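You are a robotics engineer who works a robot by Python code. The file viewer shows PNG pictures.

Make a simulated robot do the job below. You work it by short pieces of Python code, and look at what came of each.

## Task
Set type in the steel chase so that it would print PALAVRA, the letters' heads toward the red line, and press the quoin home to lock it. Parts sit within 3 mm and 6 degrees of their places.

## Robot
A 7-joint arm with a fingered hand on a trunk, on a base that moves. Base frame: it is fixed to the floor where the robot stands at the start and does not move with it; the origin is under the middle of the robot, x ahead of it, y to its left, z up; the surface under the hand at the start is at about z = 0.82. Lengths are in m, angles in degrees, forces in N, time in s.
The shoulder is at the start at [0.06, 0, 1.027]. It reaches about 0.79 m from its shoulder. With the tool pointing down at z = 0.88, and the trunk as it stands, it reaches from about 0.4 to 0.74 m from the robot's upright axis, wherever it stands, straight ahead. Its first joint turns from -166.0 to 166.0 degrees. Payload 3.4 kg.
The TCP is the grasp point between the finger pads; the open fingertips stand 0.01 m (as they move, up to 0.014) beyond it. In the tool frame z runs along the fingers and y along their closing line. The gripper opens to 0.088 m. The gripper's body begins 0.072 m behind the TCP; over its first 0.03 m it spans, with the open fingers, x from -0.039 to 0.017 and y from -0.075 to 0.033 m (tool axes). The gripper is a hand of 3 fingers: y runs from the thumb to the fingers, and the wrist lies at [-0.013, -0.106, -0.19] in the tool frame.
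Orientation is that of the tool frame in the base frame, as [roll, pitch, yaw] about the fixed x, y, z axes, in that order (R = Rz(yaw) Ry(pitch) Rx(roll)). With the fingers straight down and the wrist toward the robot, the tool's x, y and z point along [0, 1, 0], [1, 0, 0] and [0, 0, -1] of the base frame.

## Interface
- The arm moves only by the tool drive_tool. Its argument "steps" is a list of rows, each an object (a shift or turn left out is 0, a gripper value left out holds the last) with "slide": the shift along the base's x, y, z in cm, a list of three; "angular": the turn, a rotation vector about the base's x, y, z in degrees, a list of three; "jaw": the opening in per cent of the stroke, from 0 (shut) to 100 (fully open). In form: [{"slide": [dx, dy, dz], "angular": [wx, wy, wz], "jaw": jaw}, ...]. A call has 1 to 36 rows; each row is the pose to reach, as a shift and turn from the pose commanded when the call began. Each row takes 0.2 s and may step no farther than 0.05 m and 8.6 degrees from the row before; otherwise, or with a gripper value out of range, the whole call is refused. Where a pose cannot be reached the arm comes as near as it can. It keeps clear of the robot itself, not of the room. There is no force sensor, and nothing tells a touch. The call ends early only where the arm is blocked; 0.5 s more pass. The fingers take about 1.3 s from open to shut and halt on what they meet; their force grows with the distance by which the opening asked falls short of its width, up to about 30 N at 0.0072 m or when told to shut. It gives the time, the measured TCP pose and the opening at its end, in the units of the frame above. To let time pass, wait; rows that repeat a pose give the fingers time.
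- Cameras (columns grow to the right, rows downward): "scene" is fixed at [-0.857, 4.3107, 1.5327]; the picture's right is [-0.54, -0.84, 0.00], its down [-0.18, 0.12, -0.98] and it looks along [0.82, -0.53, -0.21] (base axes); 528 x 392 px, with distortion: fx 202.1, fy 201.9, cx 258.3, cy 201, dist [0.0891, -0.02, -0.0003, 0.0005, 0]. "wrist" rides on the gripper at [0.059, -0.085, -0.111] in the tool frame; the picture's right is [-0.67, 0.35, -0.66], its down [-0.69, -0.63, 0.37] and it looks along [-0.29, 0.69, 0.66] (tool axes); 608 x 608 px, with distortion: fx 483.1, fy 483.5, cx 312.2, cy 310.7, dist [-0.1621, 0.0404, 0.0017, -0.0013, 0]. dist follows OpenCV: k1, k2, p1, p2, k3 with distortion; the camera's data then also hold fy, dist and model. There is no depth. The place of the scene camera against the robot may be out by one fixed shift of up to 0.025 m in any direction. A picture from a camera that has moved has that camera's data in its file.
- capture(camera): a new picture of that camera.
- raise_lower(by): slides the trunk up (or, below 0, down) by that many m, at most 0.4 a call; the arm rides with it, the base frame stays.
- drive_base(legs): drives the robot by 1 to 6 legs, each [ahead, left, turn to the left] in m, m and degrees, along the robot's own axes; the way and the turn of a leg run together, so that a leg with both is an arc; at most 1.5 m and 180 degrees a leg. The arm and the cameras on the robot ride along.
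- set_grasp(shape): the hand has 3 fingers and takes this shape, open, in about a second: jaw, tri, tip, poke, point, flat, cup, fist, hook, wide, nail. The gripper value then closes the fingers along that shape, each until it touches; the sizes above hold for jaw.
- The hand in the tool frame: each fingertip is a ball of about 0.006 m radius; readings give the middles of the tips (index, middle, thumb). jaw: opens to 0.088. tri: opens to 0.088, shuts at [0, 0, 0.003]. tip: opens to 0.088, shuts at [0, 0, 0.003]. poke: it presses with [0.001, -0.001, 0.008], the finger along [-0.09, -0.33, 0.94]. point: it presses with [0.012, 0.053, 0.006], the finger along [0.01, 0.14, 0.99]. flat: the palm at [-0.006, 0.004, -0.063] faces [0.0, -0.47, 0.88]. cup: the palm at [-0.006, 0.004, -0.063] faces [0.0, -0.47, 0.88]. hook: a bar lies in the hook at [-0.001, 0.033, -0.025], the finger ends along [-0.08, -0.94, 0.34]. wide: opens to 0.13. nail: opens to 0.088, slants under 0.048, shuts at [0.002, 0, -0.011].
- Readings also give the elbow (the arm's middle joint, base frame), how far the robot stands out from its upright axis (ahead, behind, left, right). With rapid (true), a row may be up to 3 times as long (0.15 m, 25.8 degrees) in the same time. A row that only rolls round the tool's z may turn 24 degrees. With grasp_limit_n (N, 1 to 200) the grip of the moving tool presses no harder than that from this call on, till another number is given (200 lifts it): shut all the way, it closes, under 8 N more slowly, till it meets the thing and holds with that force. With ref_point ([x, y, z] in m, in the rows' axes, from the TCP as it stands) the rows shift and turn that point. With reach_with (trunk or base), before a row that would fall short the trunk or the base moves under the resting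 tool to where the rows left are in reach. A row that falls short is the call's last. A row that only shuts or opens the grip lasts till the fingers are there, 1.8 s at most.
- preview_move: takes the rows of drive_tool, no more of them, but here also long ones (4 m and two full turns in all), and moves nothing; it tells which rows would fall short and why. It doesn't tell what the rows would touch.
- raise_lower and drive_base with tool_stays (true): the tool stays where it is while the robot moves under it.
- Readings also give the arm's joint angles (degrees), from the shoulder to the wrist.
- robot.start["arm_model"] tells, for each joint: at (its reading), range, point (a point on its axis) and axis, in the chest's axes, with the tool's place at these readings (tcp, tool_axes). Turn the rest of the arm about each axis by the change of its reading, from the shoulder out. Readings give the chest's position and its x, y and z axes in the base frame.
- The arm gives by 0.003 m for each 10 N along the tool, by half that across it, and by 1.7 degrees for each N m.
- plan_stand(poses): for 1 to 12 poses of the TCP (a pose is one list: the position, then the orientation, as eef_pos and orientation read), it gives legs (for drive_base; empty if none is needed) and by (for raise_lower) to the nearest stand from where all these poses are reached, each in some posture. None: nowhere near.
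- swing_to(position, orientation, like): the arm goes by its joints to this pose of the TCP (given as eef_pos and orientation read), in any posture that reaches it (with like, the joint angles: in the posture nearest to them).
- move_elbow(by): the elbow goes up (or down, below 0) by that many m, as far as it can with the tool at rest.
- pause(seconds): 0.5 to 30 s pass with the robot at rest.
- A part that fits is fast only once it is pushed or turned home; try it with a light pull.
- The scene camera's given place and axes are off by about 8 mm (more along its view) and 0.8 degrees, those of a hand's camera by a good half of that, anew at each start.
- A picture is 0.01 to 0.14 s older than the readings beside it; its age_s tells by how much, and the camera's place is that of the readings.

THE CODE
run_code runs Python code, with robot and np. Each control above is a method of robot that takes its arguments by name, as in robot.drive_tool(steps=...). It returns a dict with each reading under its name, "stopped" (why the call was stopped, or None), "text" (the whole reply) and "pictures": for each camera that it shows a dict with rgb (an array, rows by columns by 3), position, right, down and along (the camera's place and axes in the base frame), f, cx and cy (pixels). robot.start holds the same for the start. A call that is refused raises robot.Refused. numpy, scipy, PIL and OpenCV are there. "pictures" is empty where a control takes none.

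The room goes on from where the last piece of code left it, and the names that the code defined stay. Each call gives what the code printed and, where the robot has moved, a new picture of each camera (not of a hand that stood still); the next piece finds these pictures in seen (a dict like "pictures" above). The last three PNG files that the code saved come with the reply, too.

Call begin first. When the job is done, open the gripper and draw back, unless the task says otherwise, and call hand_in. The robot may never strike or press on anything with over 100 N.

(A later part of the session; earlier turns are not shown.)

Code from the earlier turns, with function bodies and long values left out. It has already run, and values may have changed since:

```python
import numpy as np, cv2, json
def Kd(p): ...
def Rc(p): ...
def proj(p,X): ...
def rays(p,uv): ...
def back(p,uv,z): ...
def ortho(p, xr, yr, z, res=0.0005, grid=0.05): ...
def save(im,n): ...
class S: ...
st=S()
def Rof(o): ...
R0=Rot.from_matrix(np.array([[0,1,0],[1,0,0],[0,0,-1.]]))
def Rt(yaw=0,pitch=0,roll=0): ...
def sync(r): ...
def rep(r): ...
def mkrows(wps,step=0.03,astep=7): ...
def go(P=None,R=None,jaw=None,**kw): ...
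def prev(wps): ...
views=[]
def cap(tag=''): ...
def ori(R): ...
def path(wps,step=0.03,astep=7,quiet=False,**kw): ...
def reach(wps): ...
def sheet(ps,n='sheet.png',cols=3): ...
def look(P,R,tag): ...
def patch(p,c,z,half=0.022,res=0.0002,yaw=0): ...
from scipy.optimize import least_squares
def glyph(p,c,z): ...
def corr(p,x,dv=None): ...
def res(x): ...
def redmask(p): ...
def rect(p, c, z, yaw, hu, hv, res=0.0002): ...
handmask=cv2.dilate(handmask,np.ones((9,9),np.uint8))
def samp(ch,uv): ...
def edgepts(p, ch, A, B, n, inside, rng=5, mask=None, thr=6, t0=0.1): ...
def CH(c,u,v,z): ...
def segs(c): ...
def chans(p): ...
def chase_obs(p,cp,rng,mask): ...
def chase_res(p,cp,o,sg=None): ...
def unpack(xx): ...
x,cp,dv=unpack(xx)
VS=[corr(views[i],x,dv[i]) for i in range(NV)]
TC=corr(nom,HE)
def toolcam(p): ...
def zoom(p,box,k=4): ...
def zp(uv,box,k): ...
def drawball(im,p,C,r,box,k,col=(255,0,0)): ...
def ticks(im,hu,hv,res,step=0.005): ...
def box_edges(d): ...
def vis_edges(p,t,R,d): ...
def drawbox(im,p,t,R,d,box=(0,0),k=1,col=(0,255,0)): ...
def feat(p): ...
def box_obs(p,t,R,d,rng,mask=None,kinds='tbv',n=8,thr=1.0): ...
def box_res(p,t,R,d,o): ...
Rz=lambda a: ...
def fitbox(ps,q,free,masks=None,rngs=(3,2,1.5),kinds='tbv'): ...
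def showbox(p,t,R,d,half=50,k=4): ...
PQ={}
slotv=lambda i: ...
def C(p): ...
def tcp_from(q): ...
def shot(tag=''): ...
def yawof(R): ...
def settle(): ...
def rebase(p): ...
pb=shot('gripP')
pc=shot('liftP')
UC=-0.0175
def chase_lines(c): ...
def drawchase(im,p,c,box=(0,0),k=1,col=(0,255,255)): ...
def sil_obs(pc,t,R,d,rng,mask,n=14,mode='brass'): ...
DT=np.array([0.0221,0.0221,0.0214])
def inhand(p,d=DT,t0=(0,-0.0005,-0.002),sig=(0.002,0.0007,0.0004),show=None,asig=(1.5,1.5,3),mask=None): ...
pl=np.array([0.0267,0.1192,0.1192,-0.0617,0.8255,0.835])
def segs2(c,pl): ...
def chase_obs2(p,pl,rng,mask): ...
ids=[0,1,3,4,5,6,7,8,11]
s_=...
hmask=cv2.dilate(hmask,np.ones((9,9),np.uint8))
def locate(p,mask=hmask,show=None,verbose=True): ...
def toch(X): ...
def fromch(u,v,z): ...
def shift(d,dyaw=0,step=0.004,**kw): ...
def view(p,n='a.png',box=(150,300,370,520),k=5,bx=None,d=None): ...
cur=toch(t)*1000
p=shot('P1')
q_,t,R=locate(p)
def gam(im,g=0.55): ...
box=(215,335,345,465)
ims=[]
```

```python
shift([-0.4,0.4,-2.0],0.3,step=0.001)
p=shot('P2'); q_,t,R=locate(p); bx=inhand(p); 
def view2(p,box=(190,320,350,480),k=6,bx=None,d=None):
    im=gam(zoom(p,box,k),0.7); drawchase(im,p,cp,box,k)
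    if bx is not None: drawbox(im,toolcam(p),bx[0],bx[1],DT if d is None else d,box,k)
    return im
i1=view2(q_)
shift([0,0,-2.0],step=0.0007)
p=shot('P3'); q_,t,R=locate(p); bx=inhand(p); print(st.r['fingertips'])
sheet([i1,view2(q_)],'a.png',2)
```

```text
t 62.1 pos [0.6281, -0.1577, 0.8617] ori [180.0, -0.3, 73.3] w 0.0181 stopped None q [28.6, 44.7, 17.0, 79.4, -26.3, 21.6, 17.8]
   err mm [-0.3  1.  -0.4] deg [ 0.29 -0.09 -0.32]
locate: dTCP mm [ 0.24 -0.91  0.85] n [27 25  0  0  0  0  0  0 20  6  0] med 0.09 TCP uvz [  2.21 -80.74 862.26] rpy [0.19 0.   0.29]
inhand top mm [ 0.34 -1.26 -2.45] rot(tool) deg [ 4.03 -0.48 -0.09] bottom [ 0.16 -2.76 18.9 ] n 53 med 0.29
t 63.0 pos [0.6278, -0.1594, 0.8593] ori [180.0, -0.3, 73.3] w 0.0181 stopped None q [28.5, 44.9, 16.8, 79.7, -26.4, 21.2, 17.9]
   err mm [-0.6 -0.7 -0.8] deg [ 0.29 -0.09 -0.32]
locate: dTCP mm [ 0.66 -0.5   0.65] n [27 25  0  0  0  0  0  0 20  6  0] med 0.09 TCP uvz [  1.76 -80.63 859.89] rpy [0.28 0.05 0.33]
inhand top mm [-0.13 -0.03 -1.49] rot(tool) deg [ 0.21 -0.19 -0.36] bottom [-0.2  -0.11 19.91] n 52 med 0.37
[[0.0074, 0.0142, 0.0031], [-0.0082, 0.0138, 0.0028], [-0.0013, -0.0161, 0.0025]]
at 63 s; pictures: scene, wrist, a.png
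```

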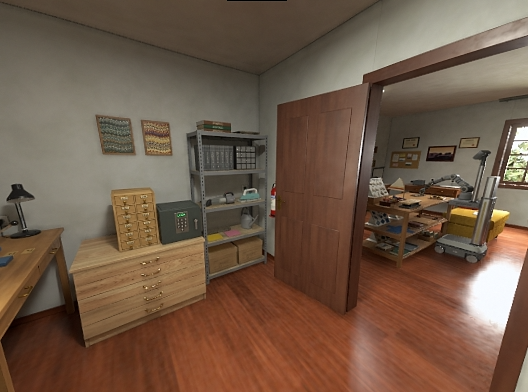

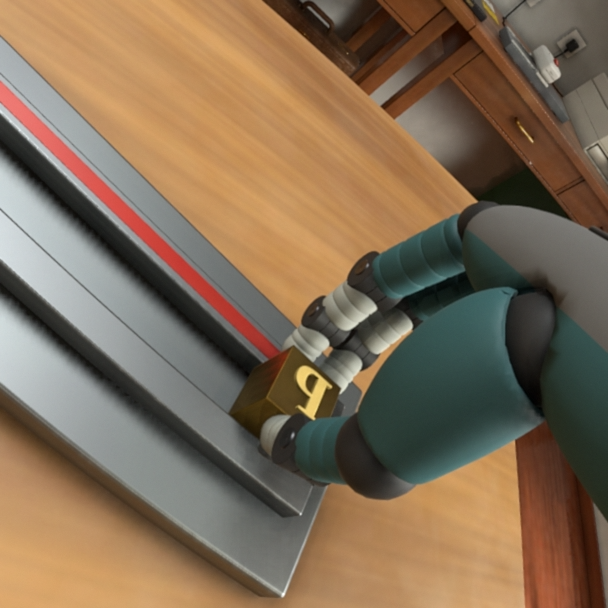

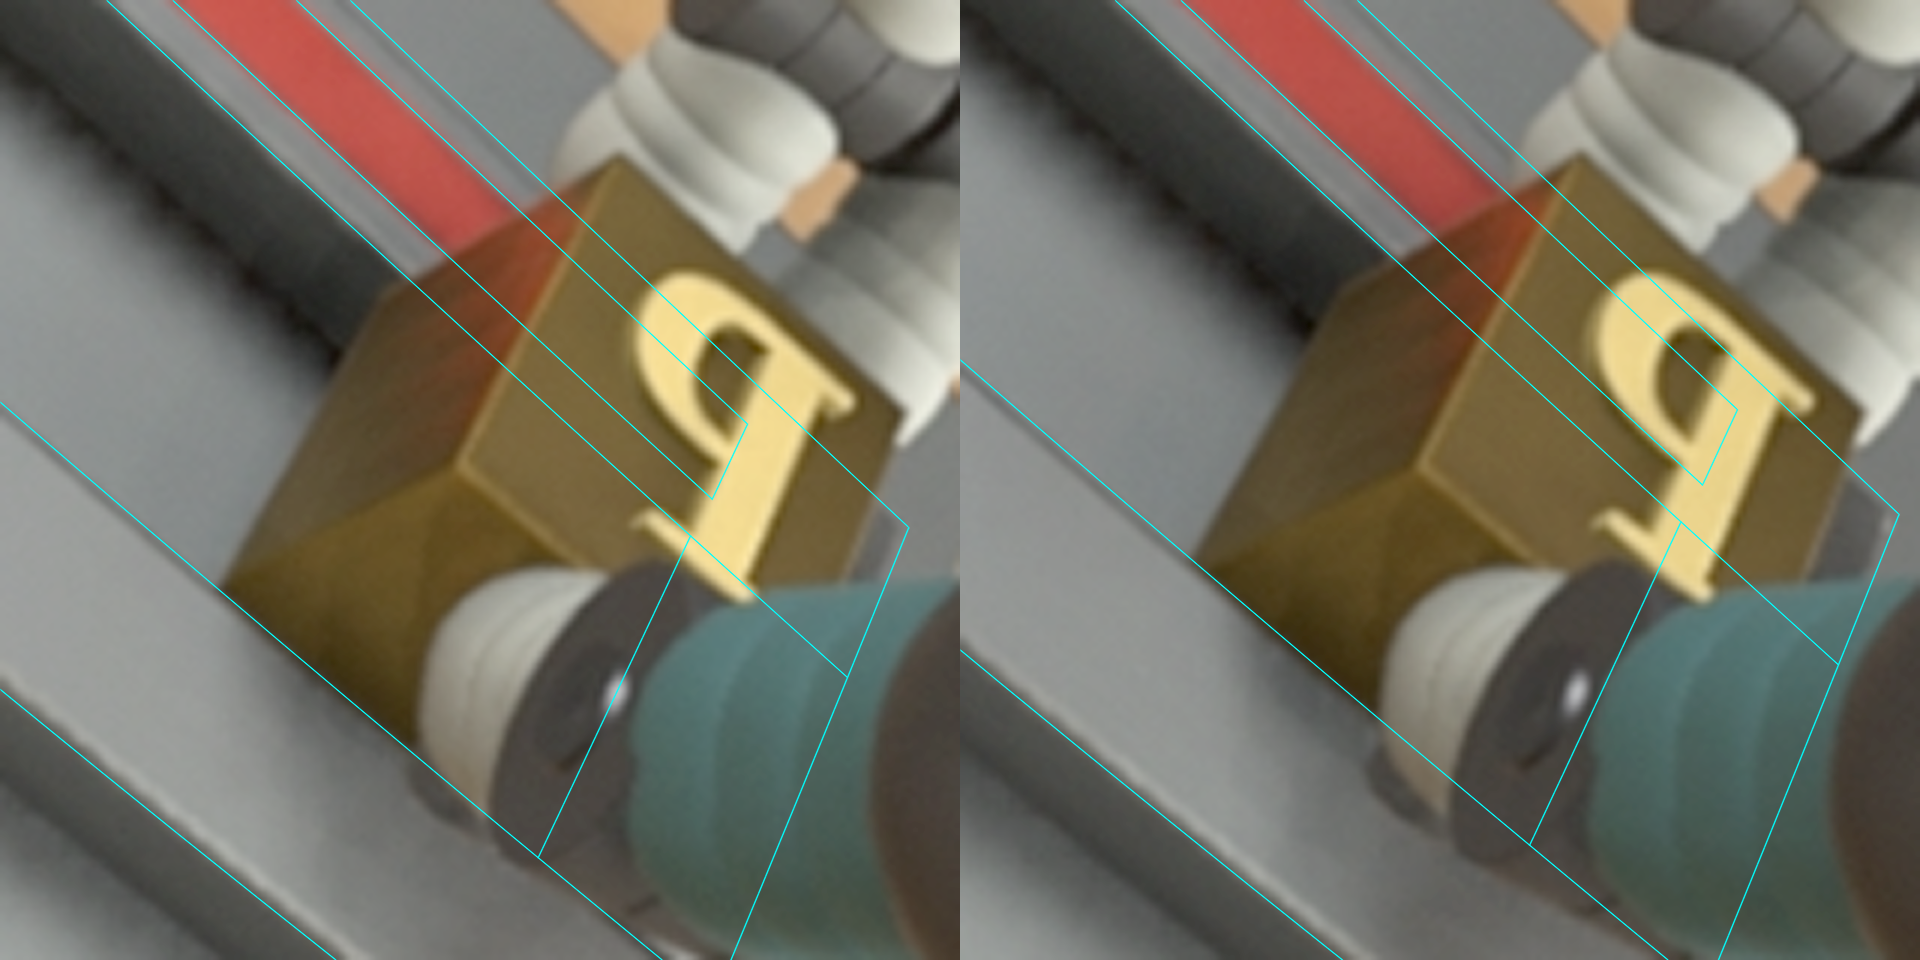

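```python
shift([-0.4,0,-5.0],step=0.0013)
shift([0,-1.9,0],step=0.0007)
p=shot('P4'); q_,t,R=locate(p); print(st.r['fingertips']); i1=view2(q_)
r=go(st.pos,st.R,jaw=36); 
p=shot('P5'); i2=view2(locate(p)[0])
shift([0,0,30],step=0.008)
p=shot('P6'); i3=view2(locate(p)[0],box=(180,340,340,500))
sheet([i1,i2,i3],'a.png',2)
```

```text
t 64.1 pos [0.626, -0.1581, 0.8548] ori [179.8, -0.2, 73.5] w 0.0178 stopped None q [28.3, 45.2, 16.4, 79.9, -26.5, 20.5, 18.1]
   err mm [-2.   0.5 -0.3] deg [ 0.14 -0.25 -0.12]
t 65.1 pos [0.626, -0.1608, 0.8551] ori [179.9, -0.2, 73.4] w 0.0178 stopped None q [28.7, 45.3, 16.7, 79.8, -26.4, 20.5, 17.7]
   err mm [-1.5 -0.4 -0. ] deg [ 0.16 -0.15 -0.22]
locate: dTCP mm [ 0.78 -0.03 -0.04] n [28 25  0  0  0  0  0  0 20  5  0] med 0.09 TCP uvz [  1.36 -82.37 855.59] rpy [ 0.27 -0.    0.36]
[[0.0074, 0.0142, 0.0031], [-0.0082, 0.0138, 0.0028], [0.0005, -0.0159, 0.0019]]
t 66.4 pos [0.6259, -0.1604, 0.8547] ori [-180.0, -0.2, 73.4] w 0.0307 stopped None q [28.6, 45.3, 16.6, 79.9, -26.4, 20.5, 17.8]
   err mm [-1.6 -0.  -0.4] deg [ 0.19 -0.06 -0.22]
locate: dTCP mm [ 0.72 -0.06 -0.1 ] n [28 25  0  0  0  0  0  0 20  5  0] med 0.09 TCP uvz [  1.21 -82.03 855.08] rpy [0.26 0.04 0.34]
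t 67.7 pos [0.626, -0.1607, 0.8865] ori [-179.9, -0.3, 73.5] w 0.0316 stopped None q [30.0, 42.4, 18.7, 79.0, -24.9, 24.5, 15.9]
   err mm [-1.5 -0.3  1.4] deg [ 0.32  0.01 -0.12]
locate: dTCP mm [1.52 0.07 0.63] n [27 25  0  0  0  0  0  0 20  7  0] med 0.07 TCP uvz [  1.3  -82.32 885.71] rpy [ 0.1  -0.04  0.23]
at 68 s; pictures: scene, wrist, a.png
```

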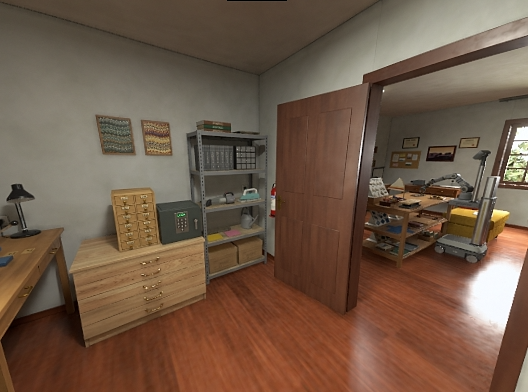

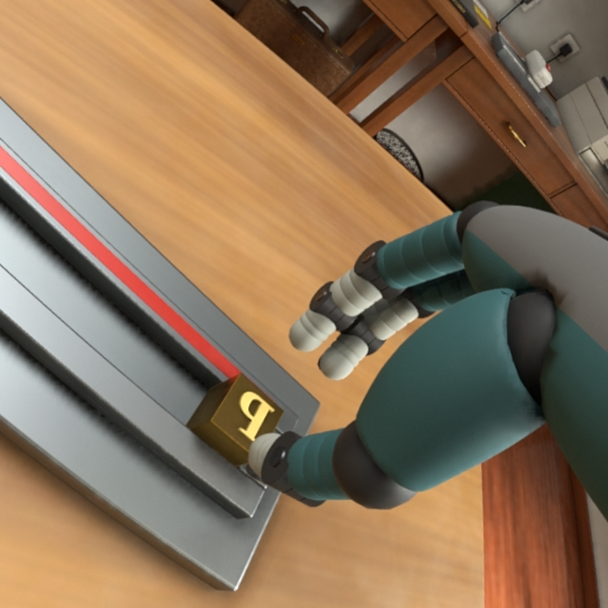

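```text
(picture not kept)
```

```python
path([(st.pos+[0,0,0.02],None),(fromch(-35,-90,930),Rt(cp[2],18),100)])
p=shot('chk1'); q_,t,R=locate(p,handmask)
def topfit(q_,v,yaw=0,z=0.8565,d=DT,mask=handmask,free=(0,1,3),rngs=(5,3,2,1.5)):
    qq=[*fromch(0,v,0)[:2],z,cp[2]+yaw,*d]
    qq,e,n=fitbox([q_],qq,free,masks=[mask],rngs=rngs,kinds='t'); w=toch(qq[:3])*1000
    print('u %.2f v %.2f z %.1f yaw %.1f'%(w[0],w[1],w[2],qq[3]-cp[2]),'err %.2f n %d'%(e,n)); return qq
qq=topfit(q_,-82)
def chaseview(q_,z=0.8565,res=0.000125):
    return ticks(rect(q_,fromch(0,0,0)[:2],z,cp[2],0.03,0.115,res)[0],0.03,0.115,res,0.01)
save(np.vstack([chaseview(q_),chaseview(q_,0.8447)]),'a.png')
q=PQ['A3']; print(reach([([0.5,-0.12,0.93],Rt(60)),([q[0],q[1],0.91],Rt(q[3])),([q[0],q[1],0.848],None)])[1])
```

```text
t 69.0 pos [0.5894, -0.1572, 0.9301] ori [-161.8, -0.2, 72.9] w 0.0813 stopped None q [31.1, 44.5, 23.0, 63.1, -19.0, 56.7, 8.2]
   err mm [-0.7 -0.5  0.1] deg [ 0.25  0.13 -0.22]
locate: dTCP mm [ 0.58  0.81 -0.13] n [40 35  0  2  0  0  0  0 29 14  0] med 0.06 TCP uvz [-36.15 -90.41 930.42] rpy [ 0.19 18.15 -0.11]
u 0.25 v -81.81 z 856.5 yaw -0.4 err 0.32 n 29
every row is in reach
fingertips at the last pose, as now bent (base frame): [[0.331, -0.124, 0.846], [0.339, -0.111, 0.843], [0.422, -0.167, 0.846]]
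at 72 s; pictures: scene, wrist, a.png
```

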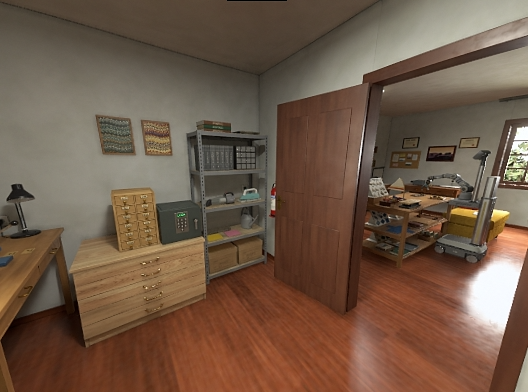

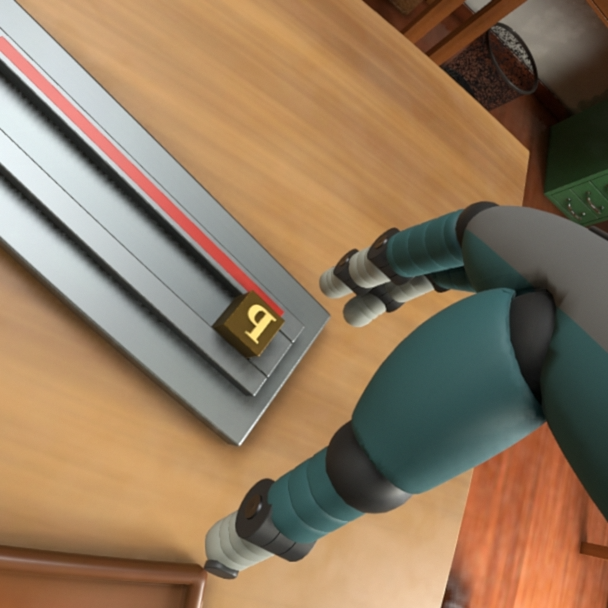

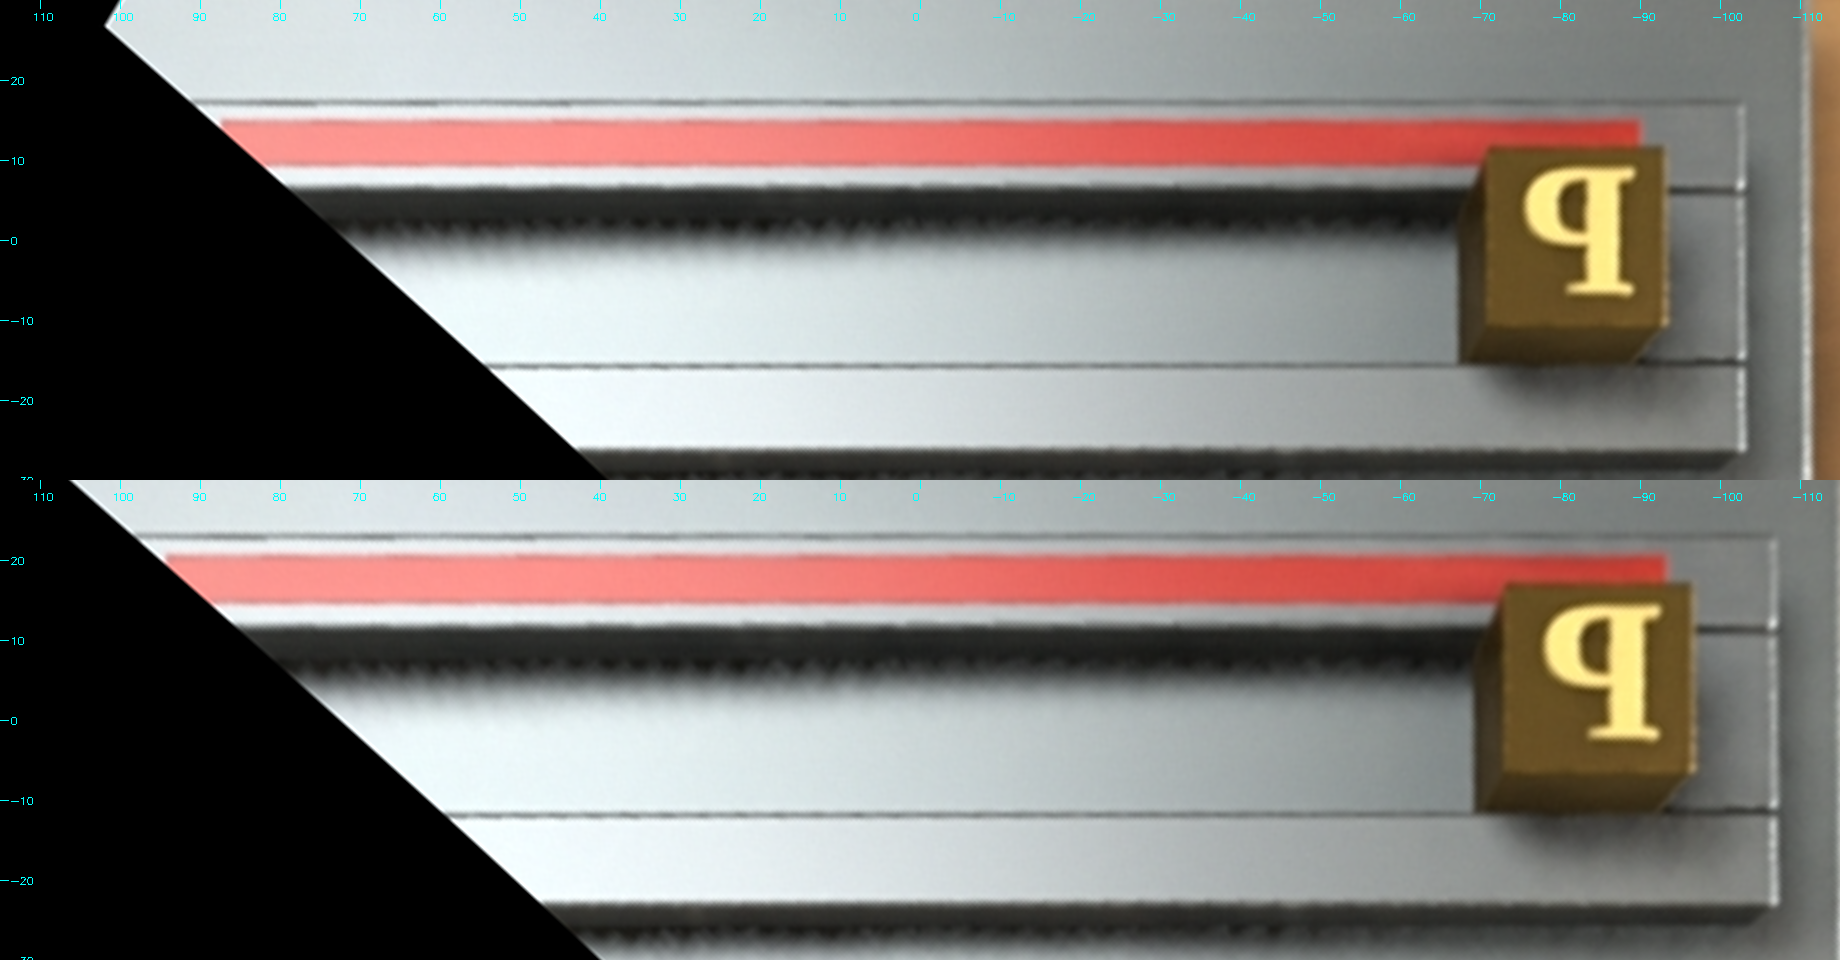

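```python
placed={'P':-81.8}
omask=np.zeros((608,608),np.uint8)
cv2.fillPoly(omask,[np.array([[236,480],[245,440],[280,430],[345,420],[360,385],[330,382],[288,350],[290,315],[320,280],[370,238],[460,200],[608,200],[608,530],[400,520],[300,520]])],1)
omask=cv2.dilate(omask,np.ones((5,5),np.uint8))
def hover(k,via,zh=0.875,d=None,yaw=None,jaw=38):
    q=PQ[k]; d=DT if d is None else d; yaw=q[3] if yaw is None else yaw
    for P,R in via:
        go(P,R,jaw=jaw,quiet=True); assert st.ok
    path([([q[0],q[1],0.90],Rt(yaw),jaw),([q[0],q[1],zh],None,None,0.01)]); assert st.ok
    p=shot('hover'+k); t,R=tcp_from(p)
    qq,e,n=fitbox([p],[*q[:4],*d],[0,1,3],masks=[omask],rngs=(5,3,2))
    print('TCP',t,yawof(R),'fit-model mm',((qq[:2]-q[:2])*1000).round(2),'yaw',round(qq[3]-q[3],2),e,n)
    save(showbox(p,qq[:3],Rz(qq[3]),qq[4:],110,4),'a.png'); st.hov=(t,R,qq)
    return p
def grab(k,dz=-0.0023,force=12,yaw=None,off=(0,0)):
    t,R,qq=st.hov; q=PQ[k]; yaw=(0.5*(q[3]+qq[3]) if yaw is None else yaw)
    xy=0.3*q[:2]+0.7*qq[:2]+Rz(yaw).apply([0.0007+off[0],off[1],0])[:2]
    dyaw=(yaw-yawof(R)[2]+180)%360-180
    d=np.r_[xy,q[2]+dz]-t
    path([(st.pos+[d[0],d[1],-0.008],Rz(dyaw)*st.R,None,0.006),(st.pos+d,None,None,0.006)]); assert st.ok
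    pa=shot('down'+k); print('TCP',tcp_from(pa)[0])
    r=go(st.pos,st.R,jaw=0,grasp_limit_n=force); print(r['fingertips'])
    pb=shot('grip'+k)
    path([(st.pos+[0,0,0.012],None,None,0.004),(st.pos+[0,0,0.05],None,None,0.015)]); print(st.r['fingertips'])
    pc=shot('lift'+k); box=(190,310,370,490)
    sheet([gam(zoom(pp,box,3),0.7) for pp in(pa,pb,pc)],'a.png',3); return pa,pb,pc
hover('A3',[([0.5,-0.12,0.93],Rt(60))]);
```

```text
t 80.5 pos [0.3779, -0.1408, 0.8739] ori [-179.9, 0.1, -120.5] w 0.0338 stopped None q [67.8, 58.2, 66.0, 89.2, -33.1, 99.8, -143.3]
   err mm [-1.5  1.7 -1.1] deg [ 0.04 -0.14 -0.29]
numpy/_core/fromnumeric.py:3860: RuntimeWarning: Mean of empty slice.
  return _methods._mean(a, axis=axis, dtype=dtype,
numpy/_core/_methods.py:144: RuntimeWarning: invalid value encountered in scalar divide
  ret = ret.dtype.type(ret / rcount)
TCP [ 0.3776 -0.1428  0.8753] [ -0.1059  -0.0191 149.4926] fit-model mm [0. 0.] yaw 0.0 nan 0
at 80 s; pictures: scene, wrist, a.png
```

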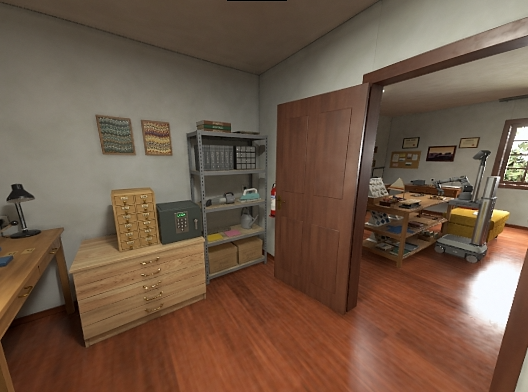

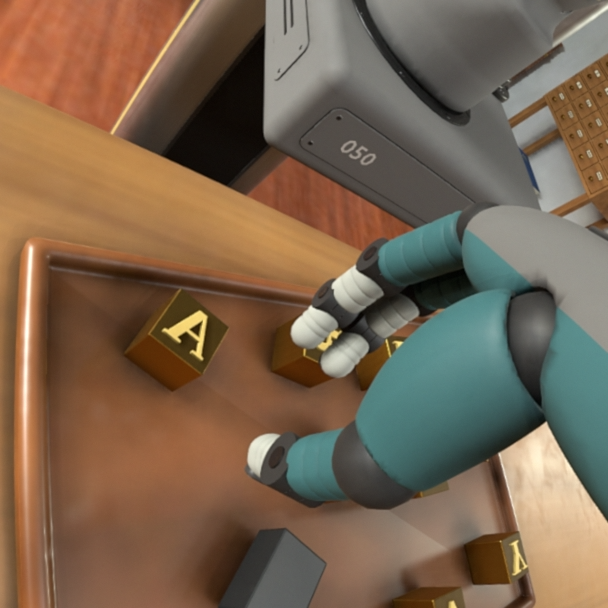

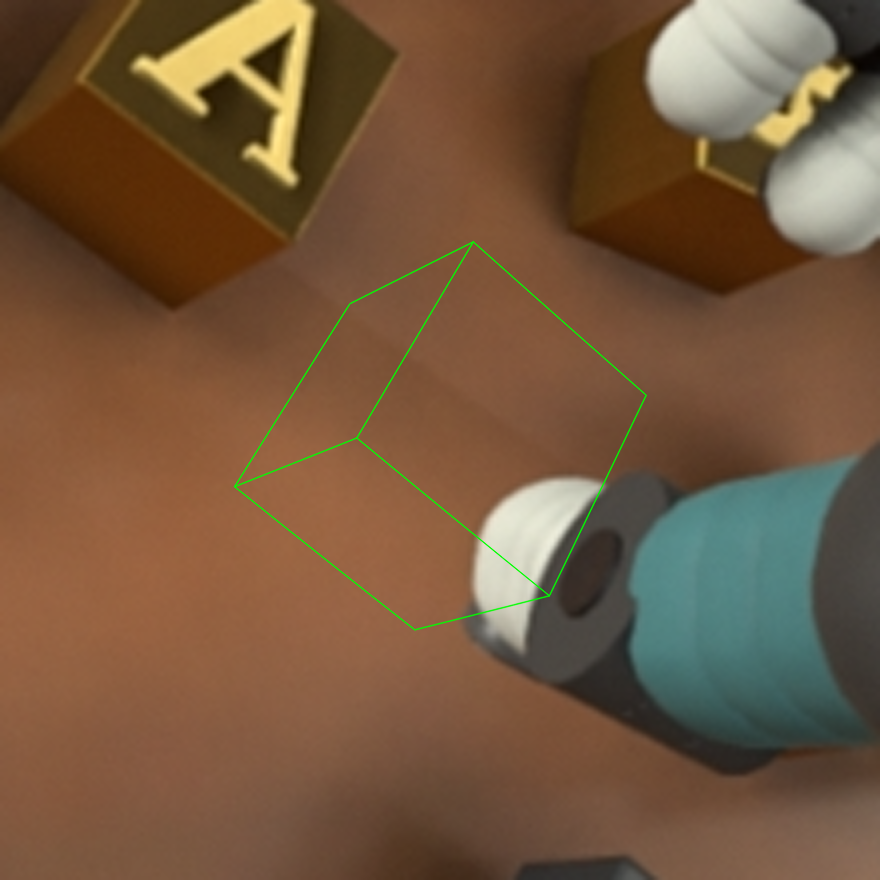

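```python
print(st.r['text'])
p=C(views[-1]); box=(0,200,608,608); im=zoom(p,box,3)
for k,q in PQ.items():
    drawbox(im,p,q[:3],Rz(q[3]),q[4:],box,3); uv=zp(proj(p,q[:3])[0],box,3)
    if abs(uv).max()<3000: cv2.putText(im,k,tuple(uv.astype(int).tolist()),0,0.8,(0,255,255),2)
save(im,'a.png')
save(np.hstack([ortho(p,(0.27,0.53),(-0.24,-0.0),0.835,0.0003),ortho(VS[1],(0.27,0.53),(-0.24,-0.0),0.835,0.0003)]),'b.png')
```

```text
time: 80.5
eef_pos: [0.3779, -0.1408, 0.8739]
orientation: [-179.9, 0.1, -120.5]
grip_width: 0.0338
shape: tri
fingertips: [[0.0076, 0.0233, 0.0027], [-0.0079, 0.0228, 0.0027], [0.0001, -0.0229, 0.002]]
joint angles: [67.8, 58.2, 66.0, 89.2, -33.1, 99.8, -143.3]
elbow: [0.1755, -0.2007, 1.1531]
joints allow a turn about the tool's z of: [170.0, -50.0]
trunk travel left (down, up): [-0.5, 0.09]
robot x, y, heading: [-0.0032, -0.0027, 0.1]
stands out: [0.523, 0.245, 0.238, 0.271]
chest position: [0.001, -0.0003, 1.0253]
chest axes: [[1.0, 0.0, 0.0002], [0.0, 1.0, 0.0], [-0.0002, 0.0, 1.0]]
at 80 s; pictures: a.png, b.png
```

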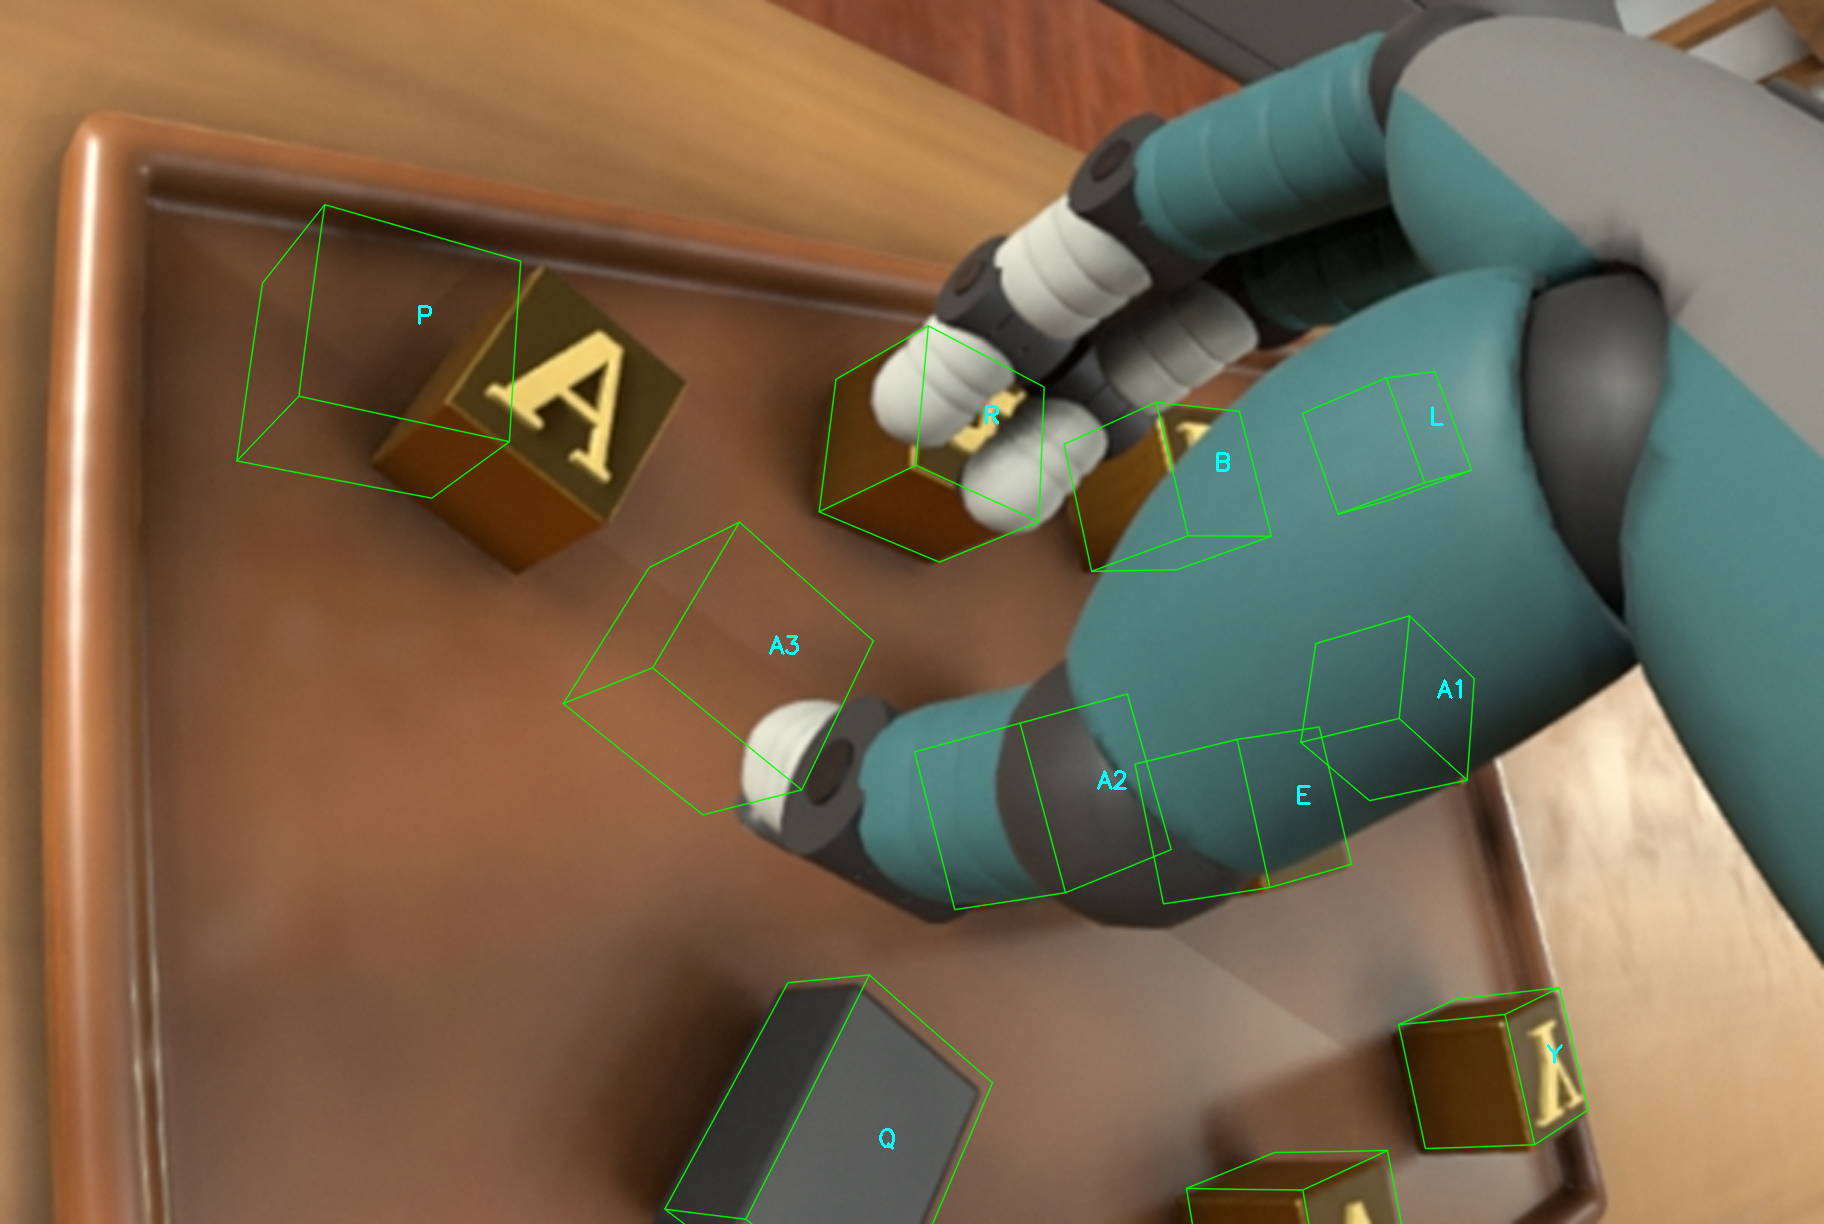

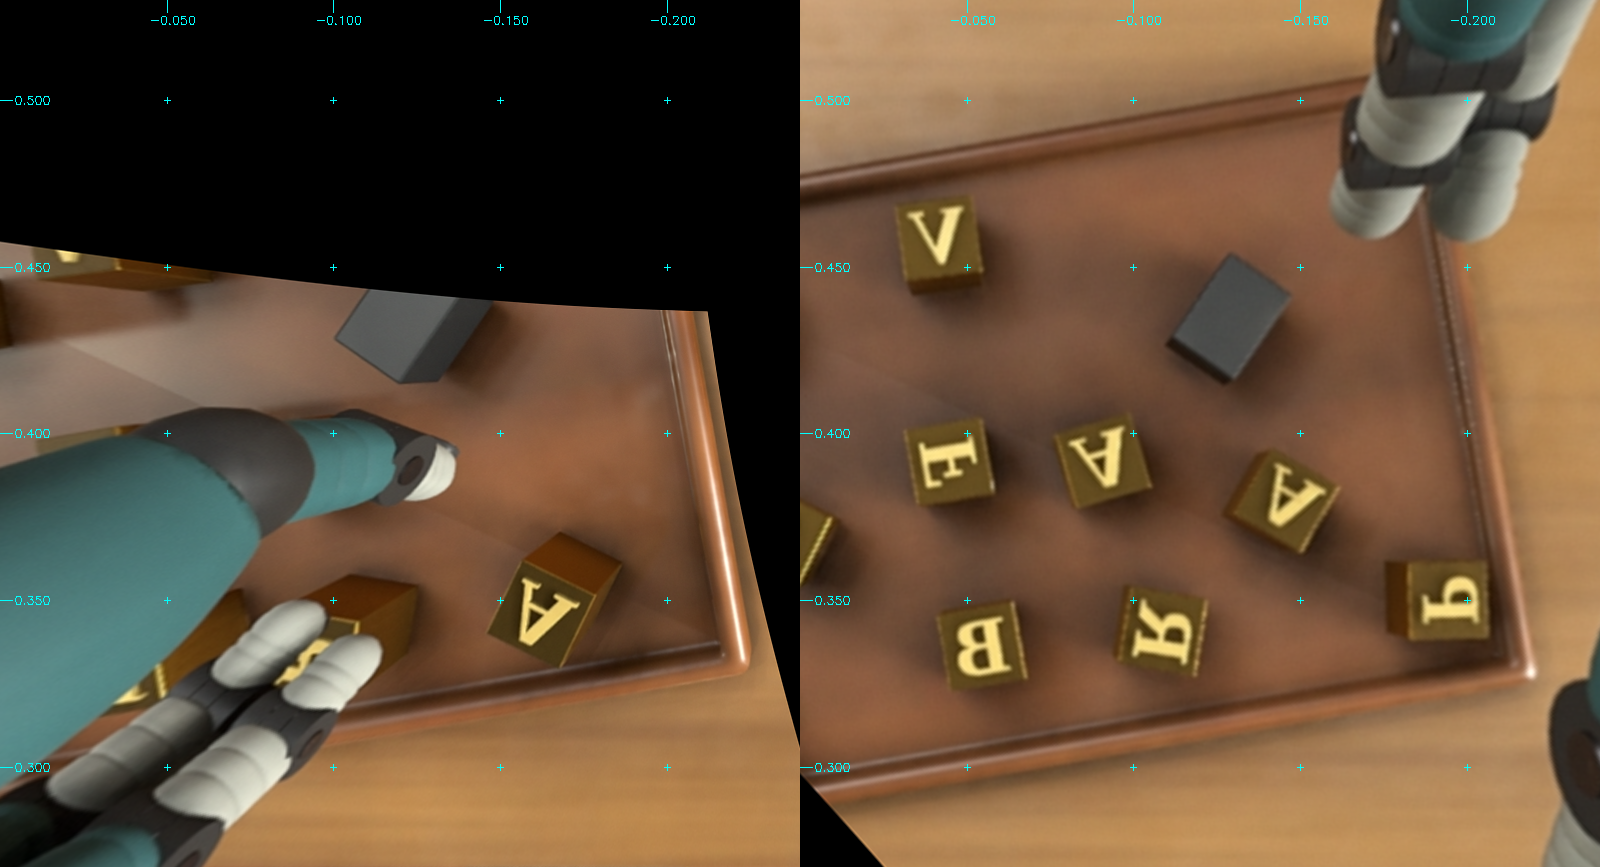

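```python
ims=[]
for v in views:
    if v['tag'] in('hoverP','downP','gripP','liftP'):
        p=C(v); box=(0,300,308,608); im=zoom(p,box,2)
        for k in ['A3','R','A2']: q=PQ[k]; drawbox(im,p,q[:3],Rz(q[3]),q[4:],box,2)
        ims.append(im)
sheet(ims,'a.png',2)
print([ (v['tag']) for v in views])
```

```text
['start', 'tray1', 'tray2', 'chase1', 'chase2', 'chase3', 'chase4', 'chase5', 'tray3', 'tray4', 'tray5', 'tray6', 'tray7', 'tray8', 'tray9', 'tray10', 'hoverP', 'downP', 'gripP', 'liftP', 'overP', 'P1', 'P2', 'P3', 'P4', 'P5', 'P6', 'chk1', 'hoverA3']
at 80 s; pictures: a.png
```

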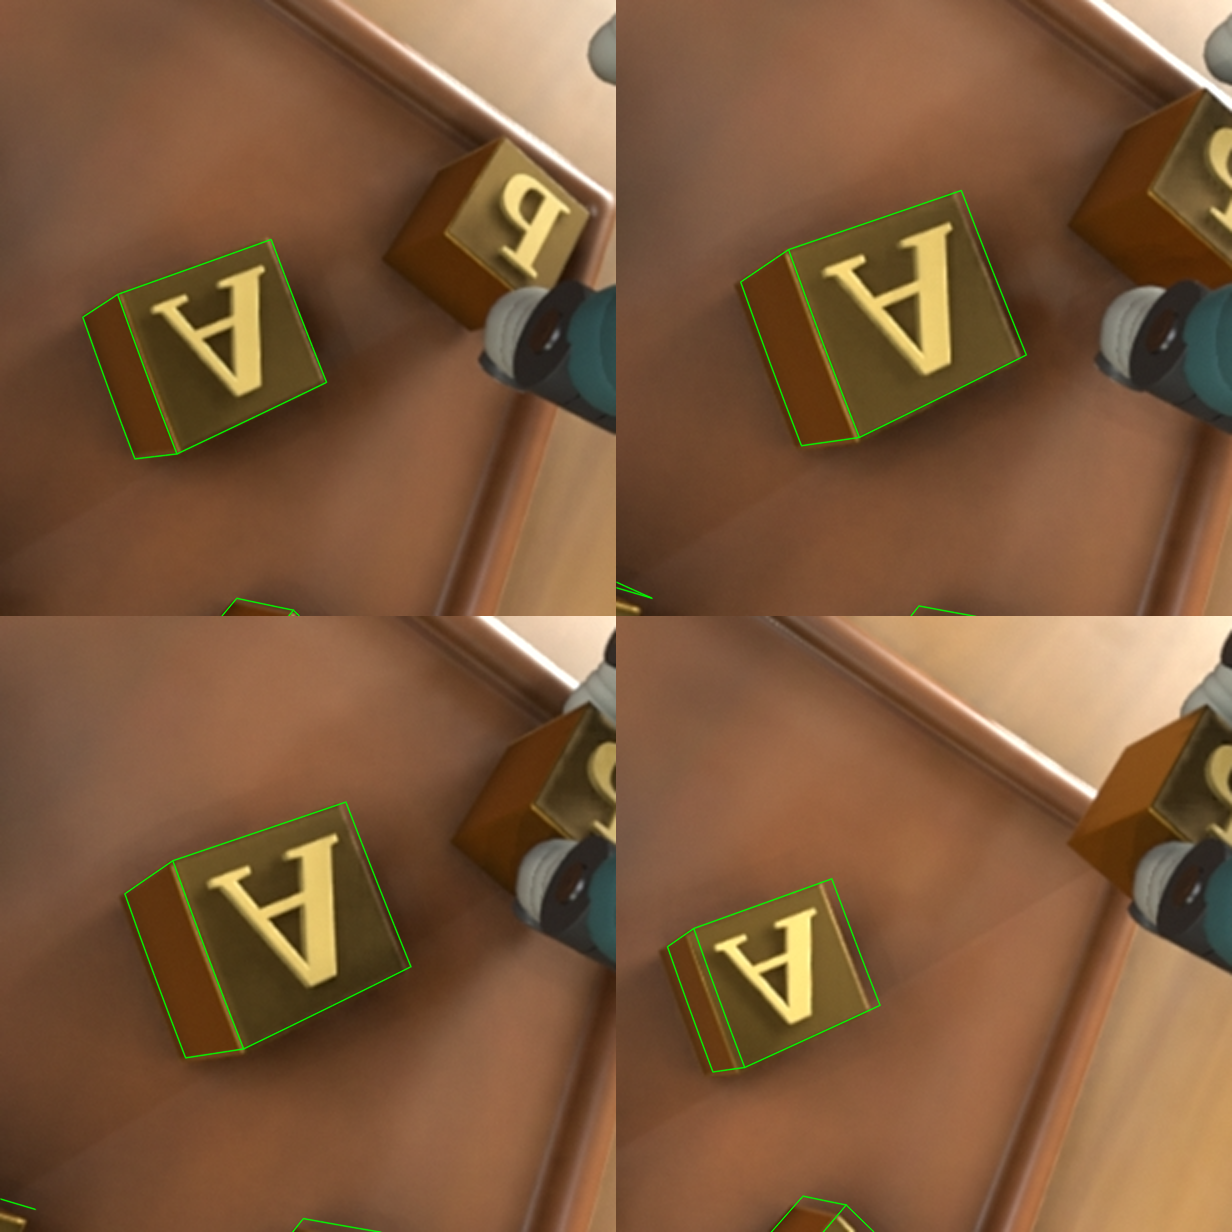

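```python
p=C(views[-1])
c=back(p,[[542/3,200+268/3],[687/3,200+382/3],[608/3,200+522/3],[447/3,200+402/3]],0.8503); print(c)
qq,e,n=fitbox([p],[*c.mean(0),153,*DT],[0,1,3],masks=[omask],rngs=(5,3,2)); print(qq,e,n)
PQ['A3']=qq
print(reach([([qq[0],qq[1],0.885],Rt(qq[3])),([qq[0],qq[1],0.848],None)])[1])
def hover(k,via,zh=0.875,d=None,yaw=None,jaw=38,zt=0.92):
    q=PQ[k]; d=DT if d is None else d; yaw=q[3] if yaw is None else yaw
    for P,R in via:
        go(P,R,jaw=jaw,quiet=True,step=0.02,astep=4); assert st.ok
    go([q[0],q[1],zt],Rt(yaw),jaw,quiet=True,step=0.02,astep=4); assert st.ok
    go([q[0],q[1],zh],step=0.01); assert st.ok
    p=shot('hover'+k); t,R=tcp_from(p)
    qq,e,n=fitbox([p],[*q[:4],*d],[0,1,3],masks=[omask],rngs=(5,3,2))
    print('TCP',t,yawof(R),'fit-model mm',((qq[:2]-q[:2])*1000).round(2),'yaw',round(qq[3]-q[3],2),e,n)
    save(showbox(p,qq[:3],Rz(qq[3]),qq[4:],110,4),'a.png'); st.hov=(t,R,qq)
    return p
go(st.pos+[0,0,0.015],step=0.008,quiet=True)
hover('A3',[],zt=0.89);
```

```text
[[ 0.3396 -0.1747  0.8503]
 [ 0.3486 -0.1548  0.8503]
 [ 0.3681 -0.1643  0.8503]
 [ 0.3589 -0.1841  0.8503]]
[  0.3537  -0.1699   0.8503 153.7063   0.0221   0.0221   0.0214] 0.3199001208250548 63
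every row is in reach
fingertips at the last pose, as now bent (base frame): [[0.329, -0.165, 0.845], [0.336, -0.152, 0.844], [0.373, -0.18, 0.845]]
t 83.2 pos [0.3524, -0.1688, 0.8745] ori [-180.0, -0.4, -116.4] w 0.0338 stopped None q [73.3, 57.5, 67.1, 92.8, -37.1, 101.2, -148.8]
   err mm [-1.3  1.1 -0.5] deg [-0.36  0.18 -0.11]
TCP [ 0.3536 -0.1695  0.8734] [  0.4263  -0.0592 153.4823] fit-model mm [1.6  0.11] yaw 0.67 0.2750103292653431 55
at 83 s; pictures: scene, wrist, a.png
```

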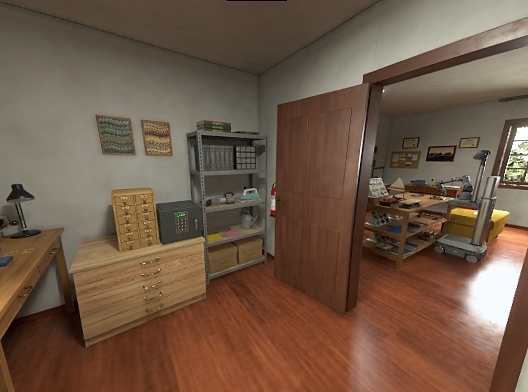

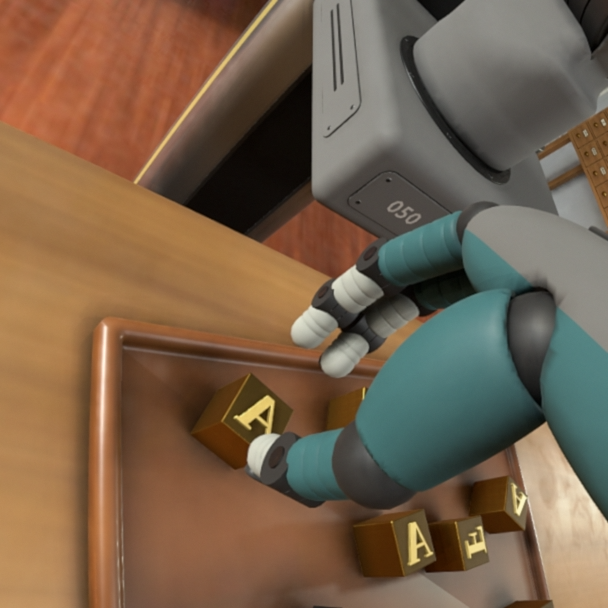

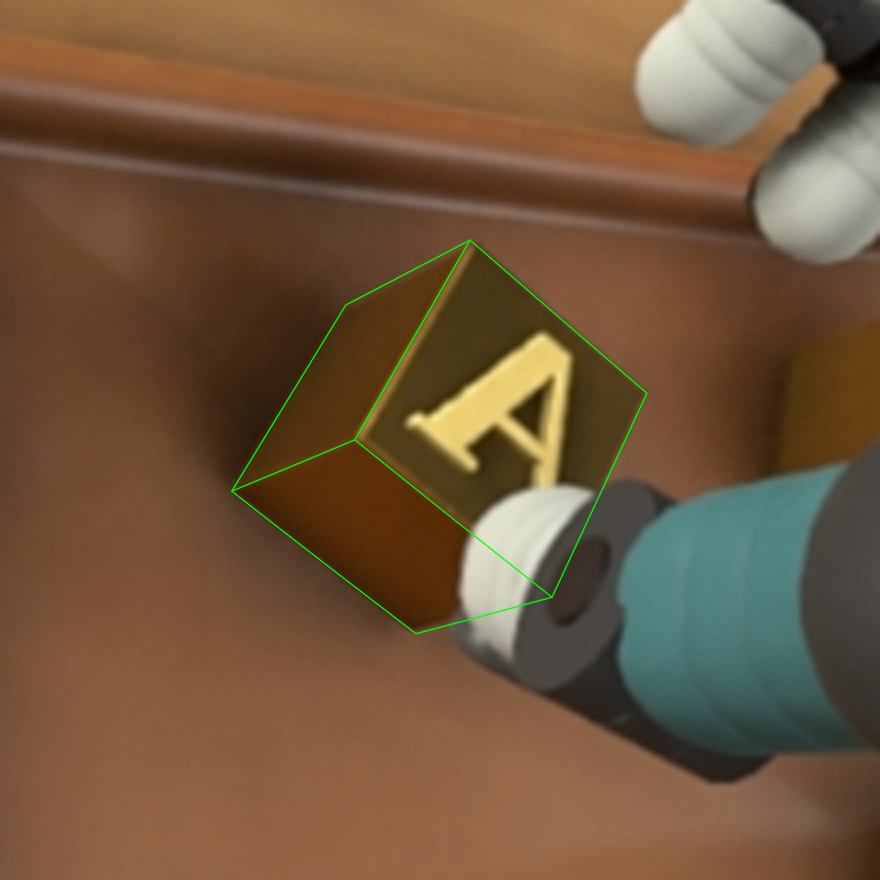

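```python
def fuse(p):
    t,R=tcp_from(p); tf=0.6*t+0.2*p['eef']+0.2*st.pos; q_=dict(p); q_['position']=p['position']+tf-t; return q_,tf,R
def refit_hover(k,d=None):
    d=DT if d is None else d; q=PQ[k]
    p,t,R=fuse(C(views[-1]))
    qq,e,n=fitbox([p],[*q[:4],*d],[0,1,3],masks=[omask],rngs=(5,3,2))
    print('TCP',t,yawof(R),'fit-model mm',((qq[:2]-q[:2])*1000).round(2),'yaw',round(qq[3]-q[3],2),round(e,2),n)
    save(showbox(p,qq[:3],Rz(qq[3]),qq[4:],110,4),'a.png'); st.hov=(t,R,qq); return p
def hover(k,via,zh=0.875,d=None,yaw=None,jaw=38,zt=0.92):
    q=PQ[k]; yaw=q[3] if yaw is None else yaw
    for P,R in via:
        go(P,R,jaw=jaw,quiet=True,step=0.02,astep=4); assert st.ok
    go([q[0],q[1],zt],Rt(yaw),jaw,quiet=True,step=0.02,astep=4); assert st.ok
    go([q[0],q[1],zh],step=0.01); assert st.ok
    shot('hover'+k); return refit_hover(k,d)
refit_hover('A3')
pa,pb,pc=grab('A3'); inhand(pb); inhand(pc);
```

```text
TCP [ 0.3534 -0.1694  0.874 ] [  0.4263  -0.0592 153.4823] fit-model mm [1.19 0.46] yaw 0.7 0.3 55
t 84.6 pos [0.3527, -0.1688, 0.8488] ori [179.9, -0.3, -116.0] w 0.0338 stopped None q [72.2, 59.9, 64.7, 93.2, -39.2, 98.4, -149.1]
   err mm [-1.5  1.  -0.2] deg [-0.23  0.22 -0.28]
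TCP [ 0.3514 -0.1699  0.848 ]
t 86.1 pos [0.3527, -0.1688, 0.8487] ori [179.9, -0.3, -116.0] w 0.0183 stopped None q [72.2, 59.9, 64.7, 93.2, -39.2, 98.4, -149.1]
   err mm [-1.5  1.  -0.3] deg [-0.23  0.22 -0.28]
[[0.0078, 0.014, 0.0038], [-0.0078, 0.0142, 0.0024], [-0.0006, -0.0148, 0.0017]]
t 87.8 pos [0.3528, -0.1706, 0.8978] ori [179.9, -0.3, -116.0] w 0.018 stopped None q [73.9, 54.7, 68.4, 91.9, -34.9, 103.7, -149.9]
   err mm [-1.4 -0.8 -1.2] deg [-0.23  0.22 -0.28]
[[0.0078, 0.014, 0.0038], [-0.0078, 0.0142, 0.0024], [-0.0006, -0.0148, 0.0017]]
inhand top mm [-1.51 -1.22 -2.63] rot(tool) deg [ 1.73  4.23 -2.29] bottom [ 0.05 -1.9  18.71] n 37 med 0.39
inhand top mm [-1.04 -0.82 -2.4 ] rot(tool) deg [3.27 1.28 1.57] bottom [-0.55 -2.03 18.96] n 50 med 0.32
at 88 s; pictures: scene, wrist, a.png
```

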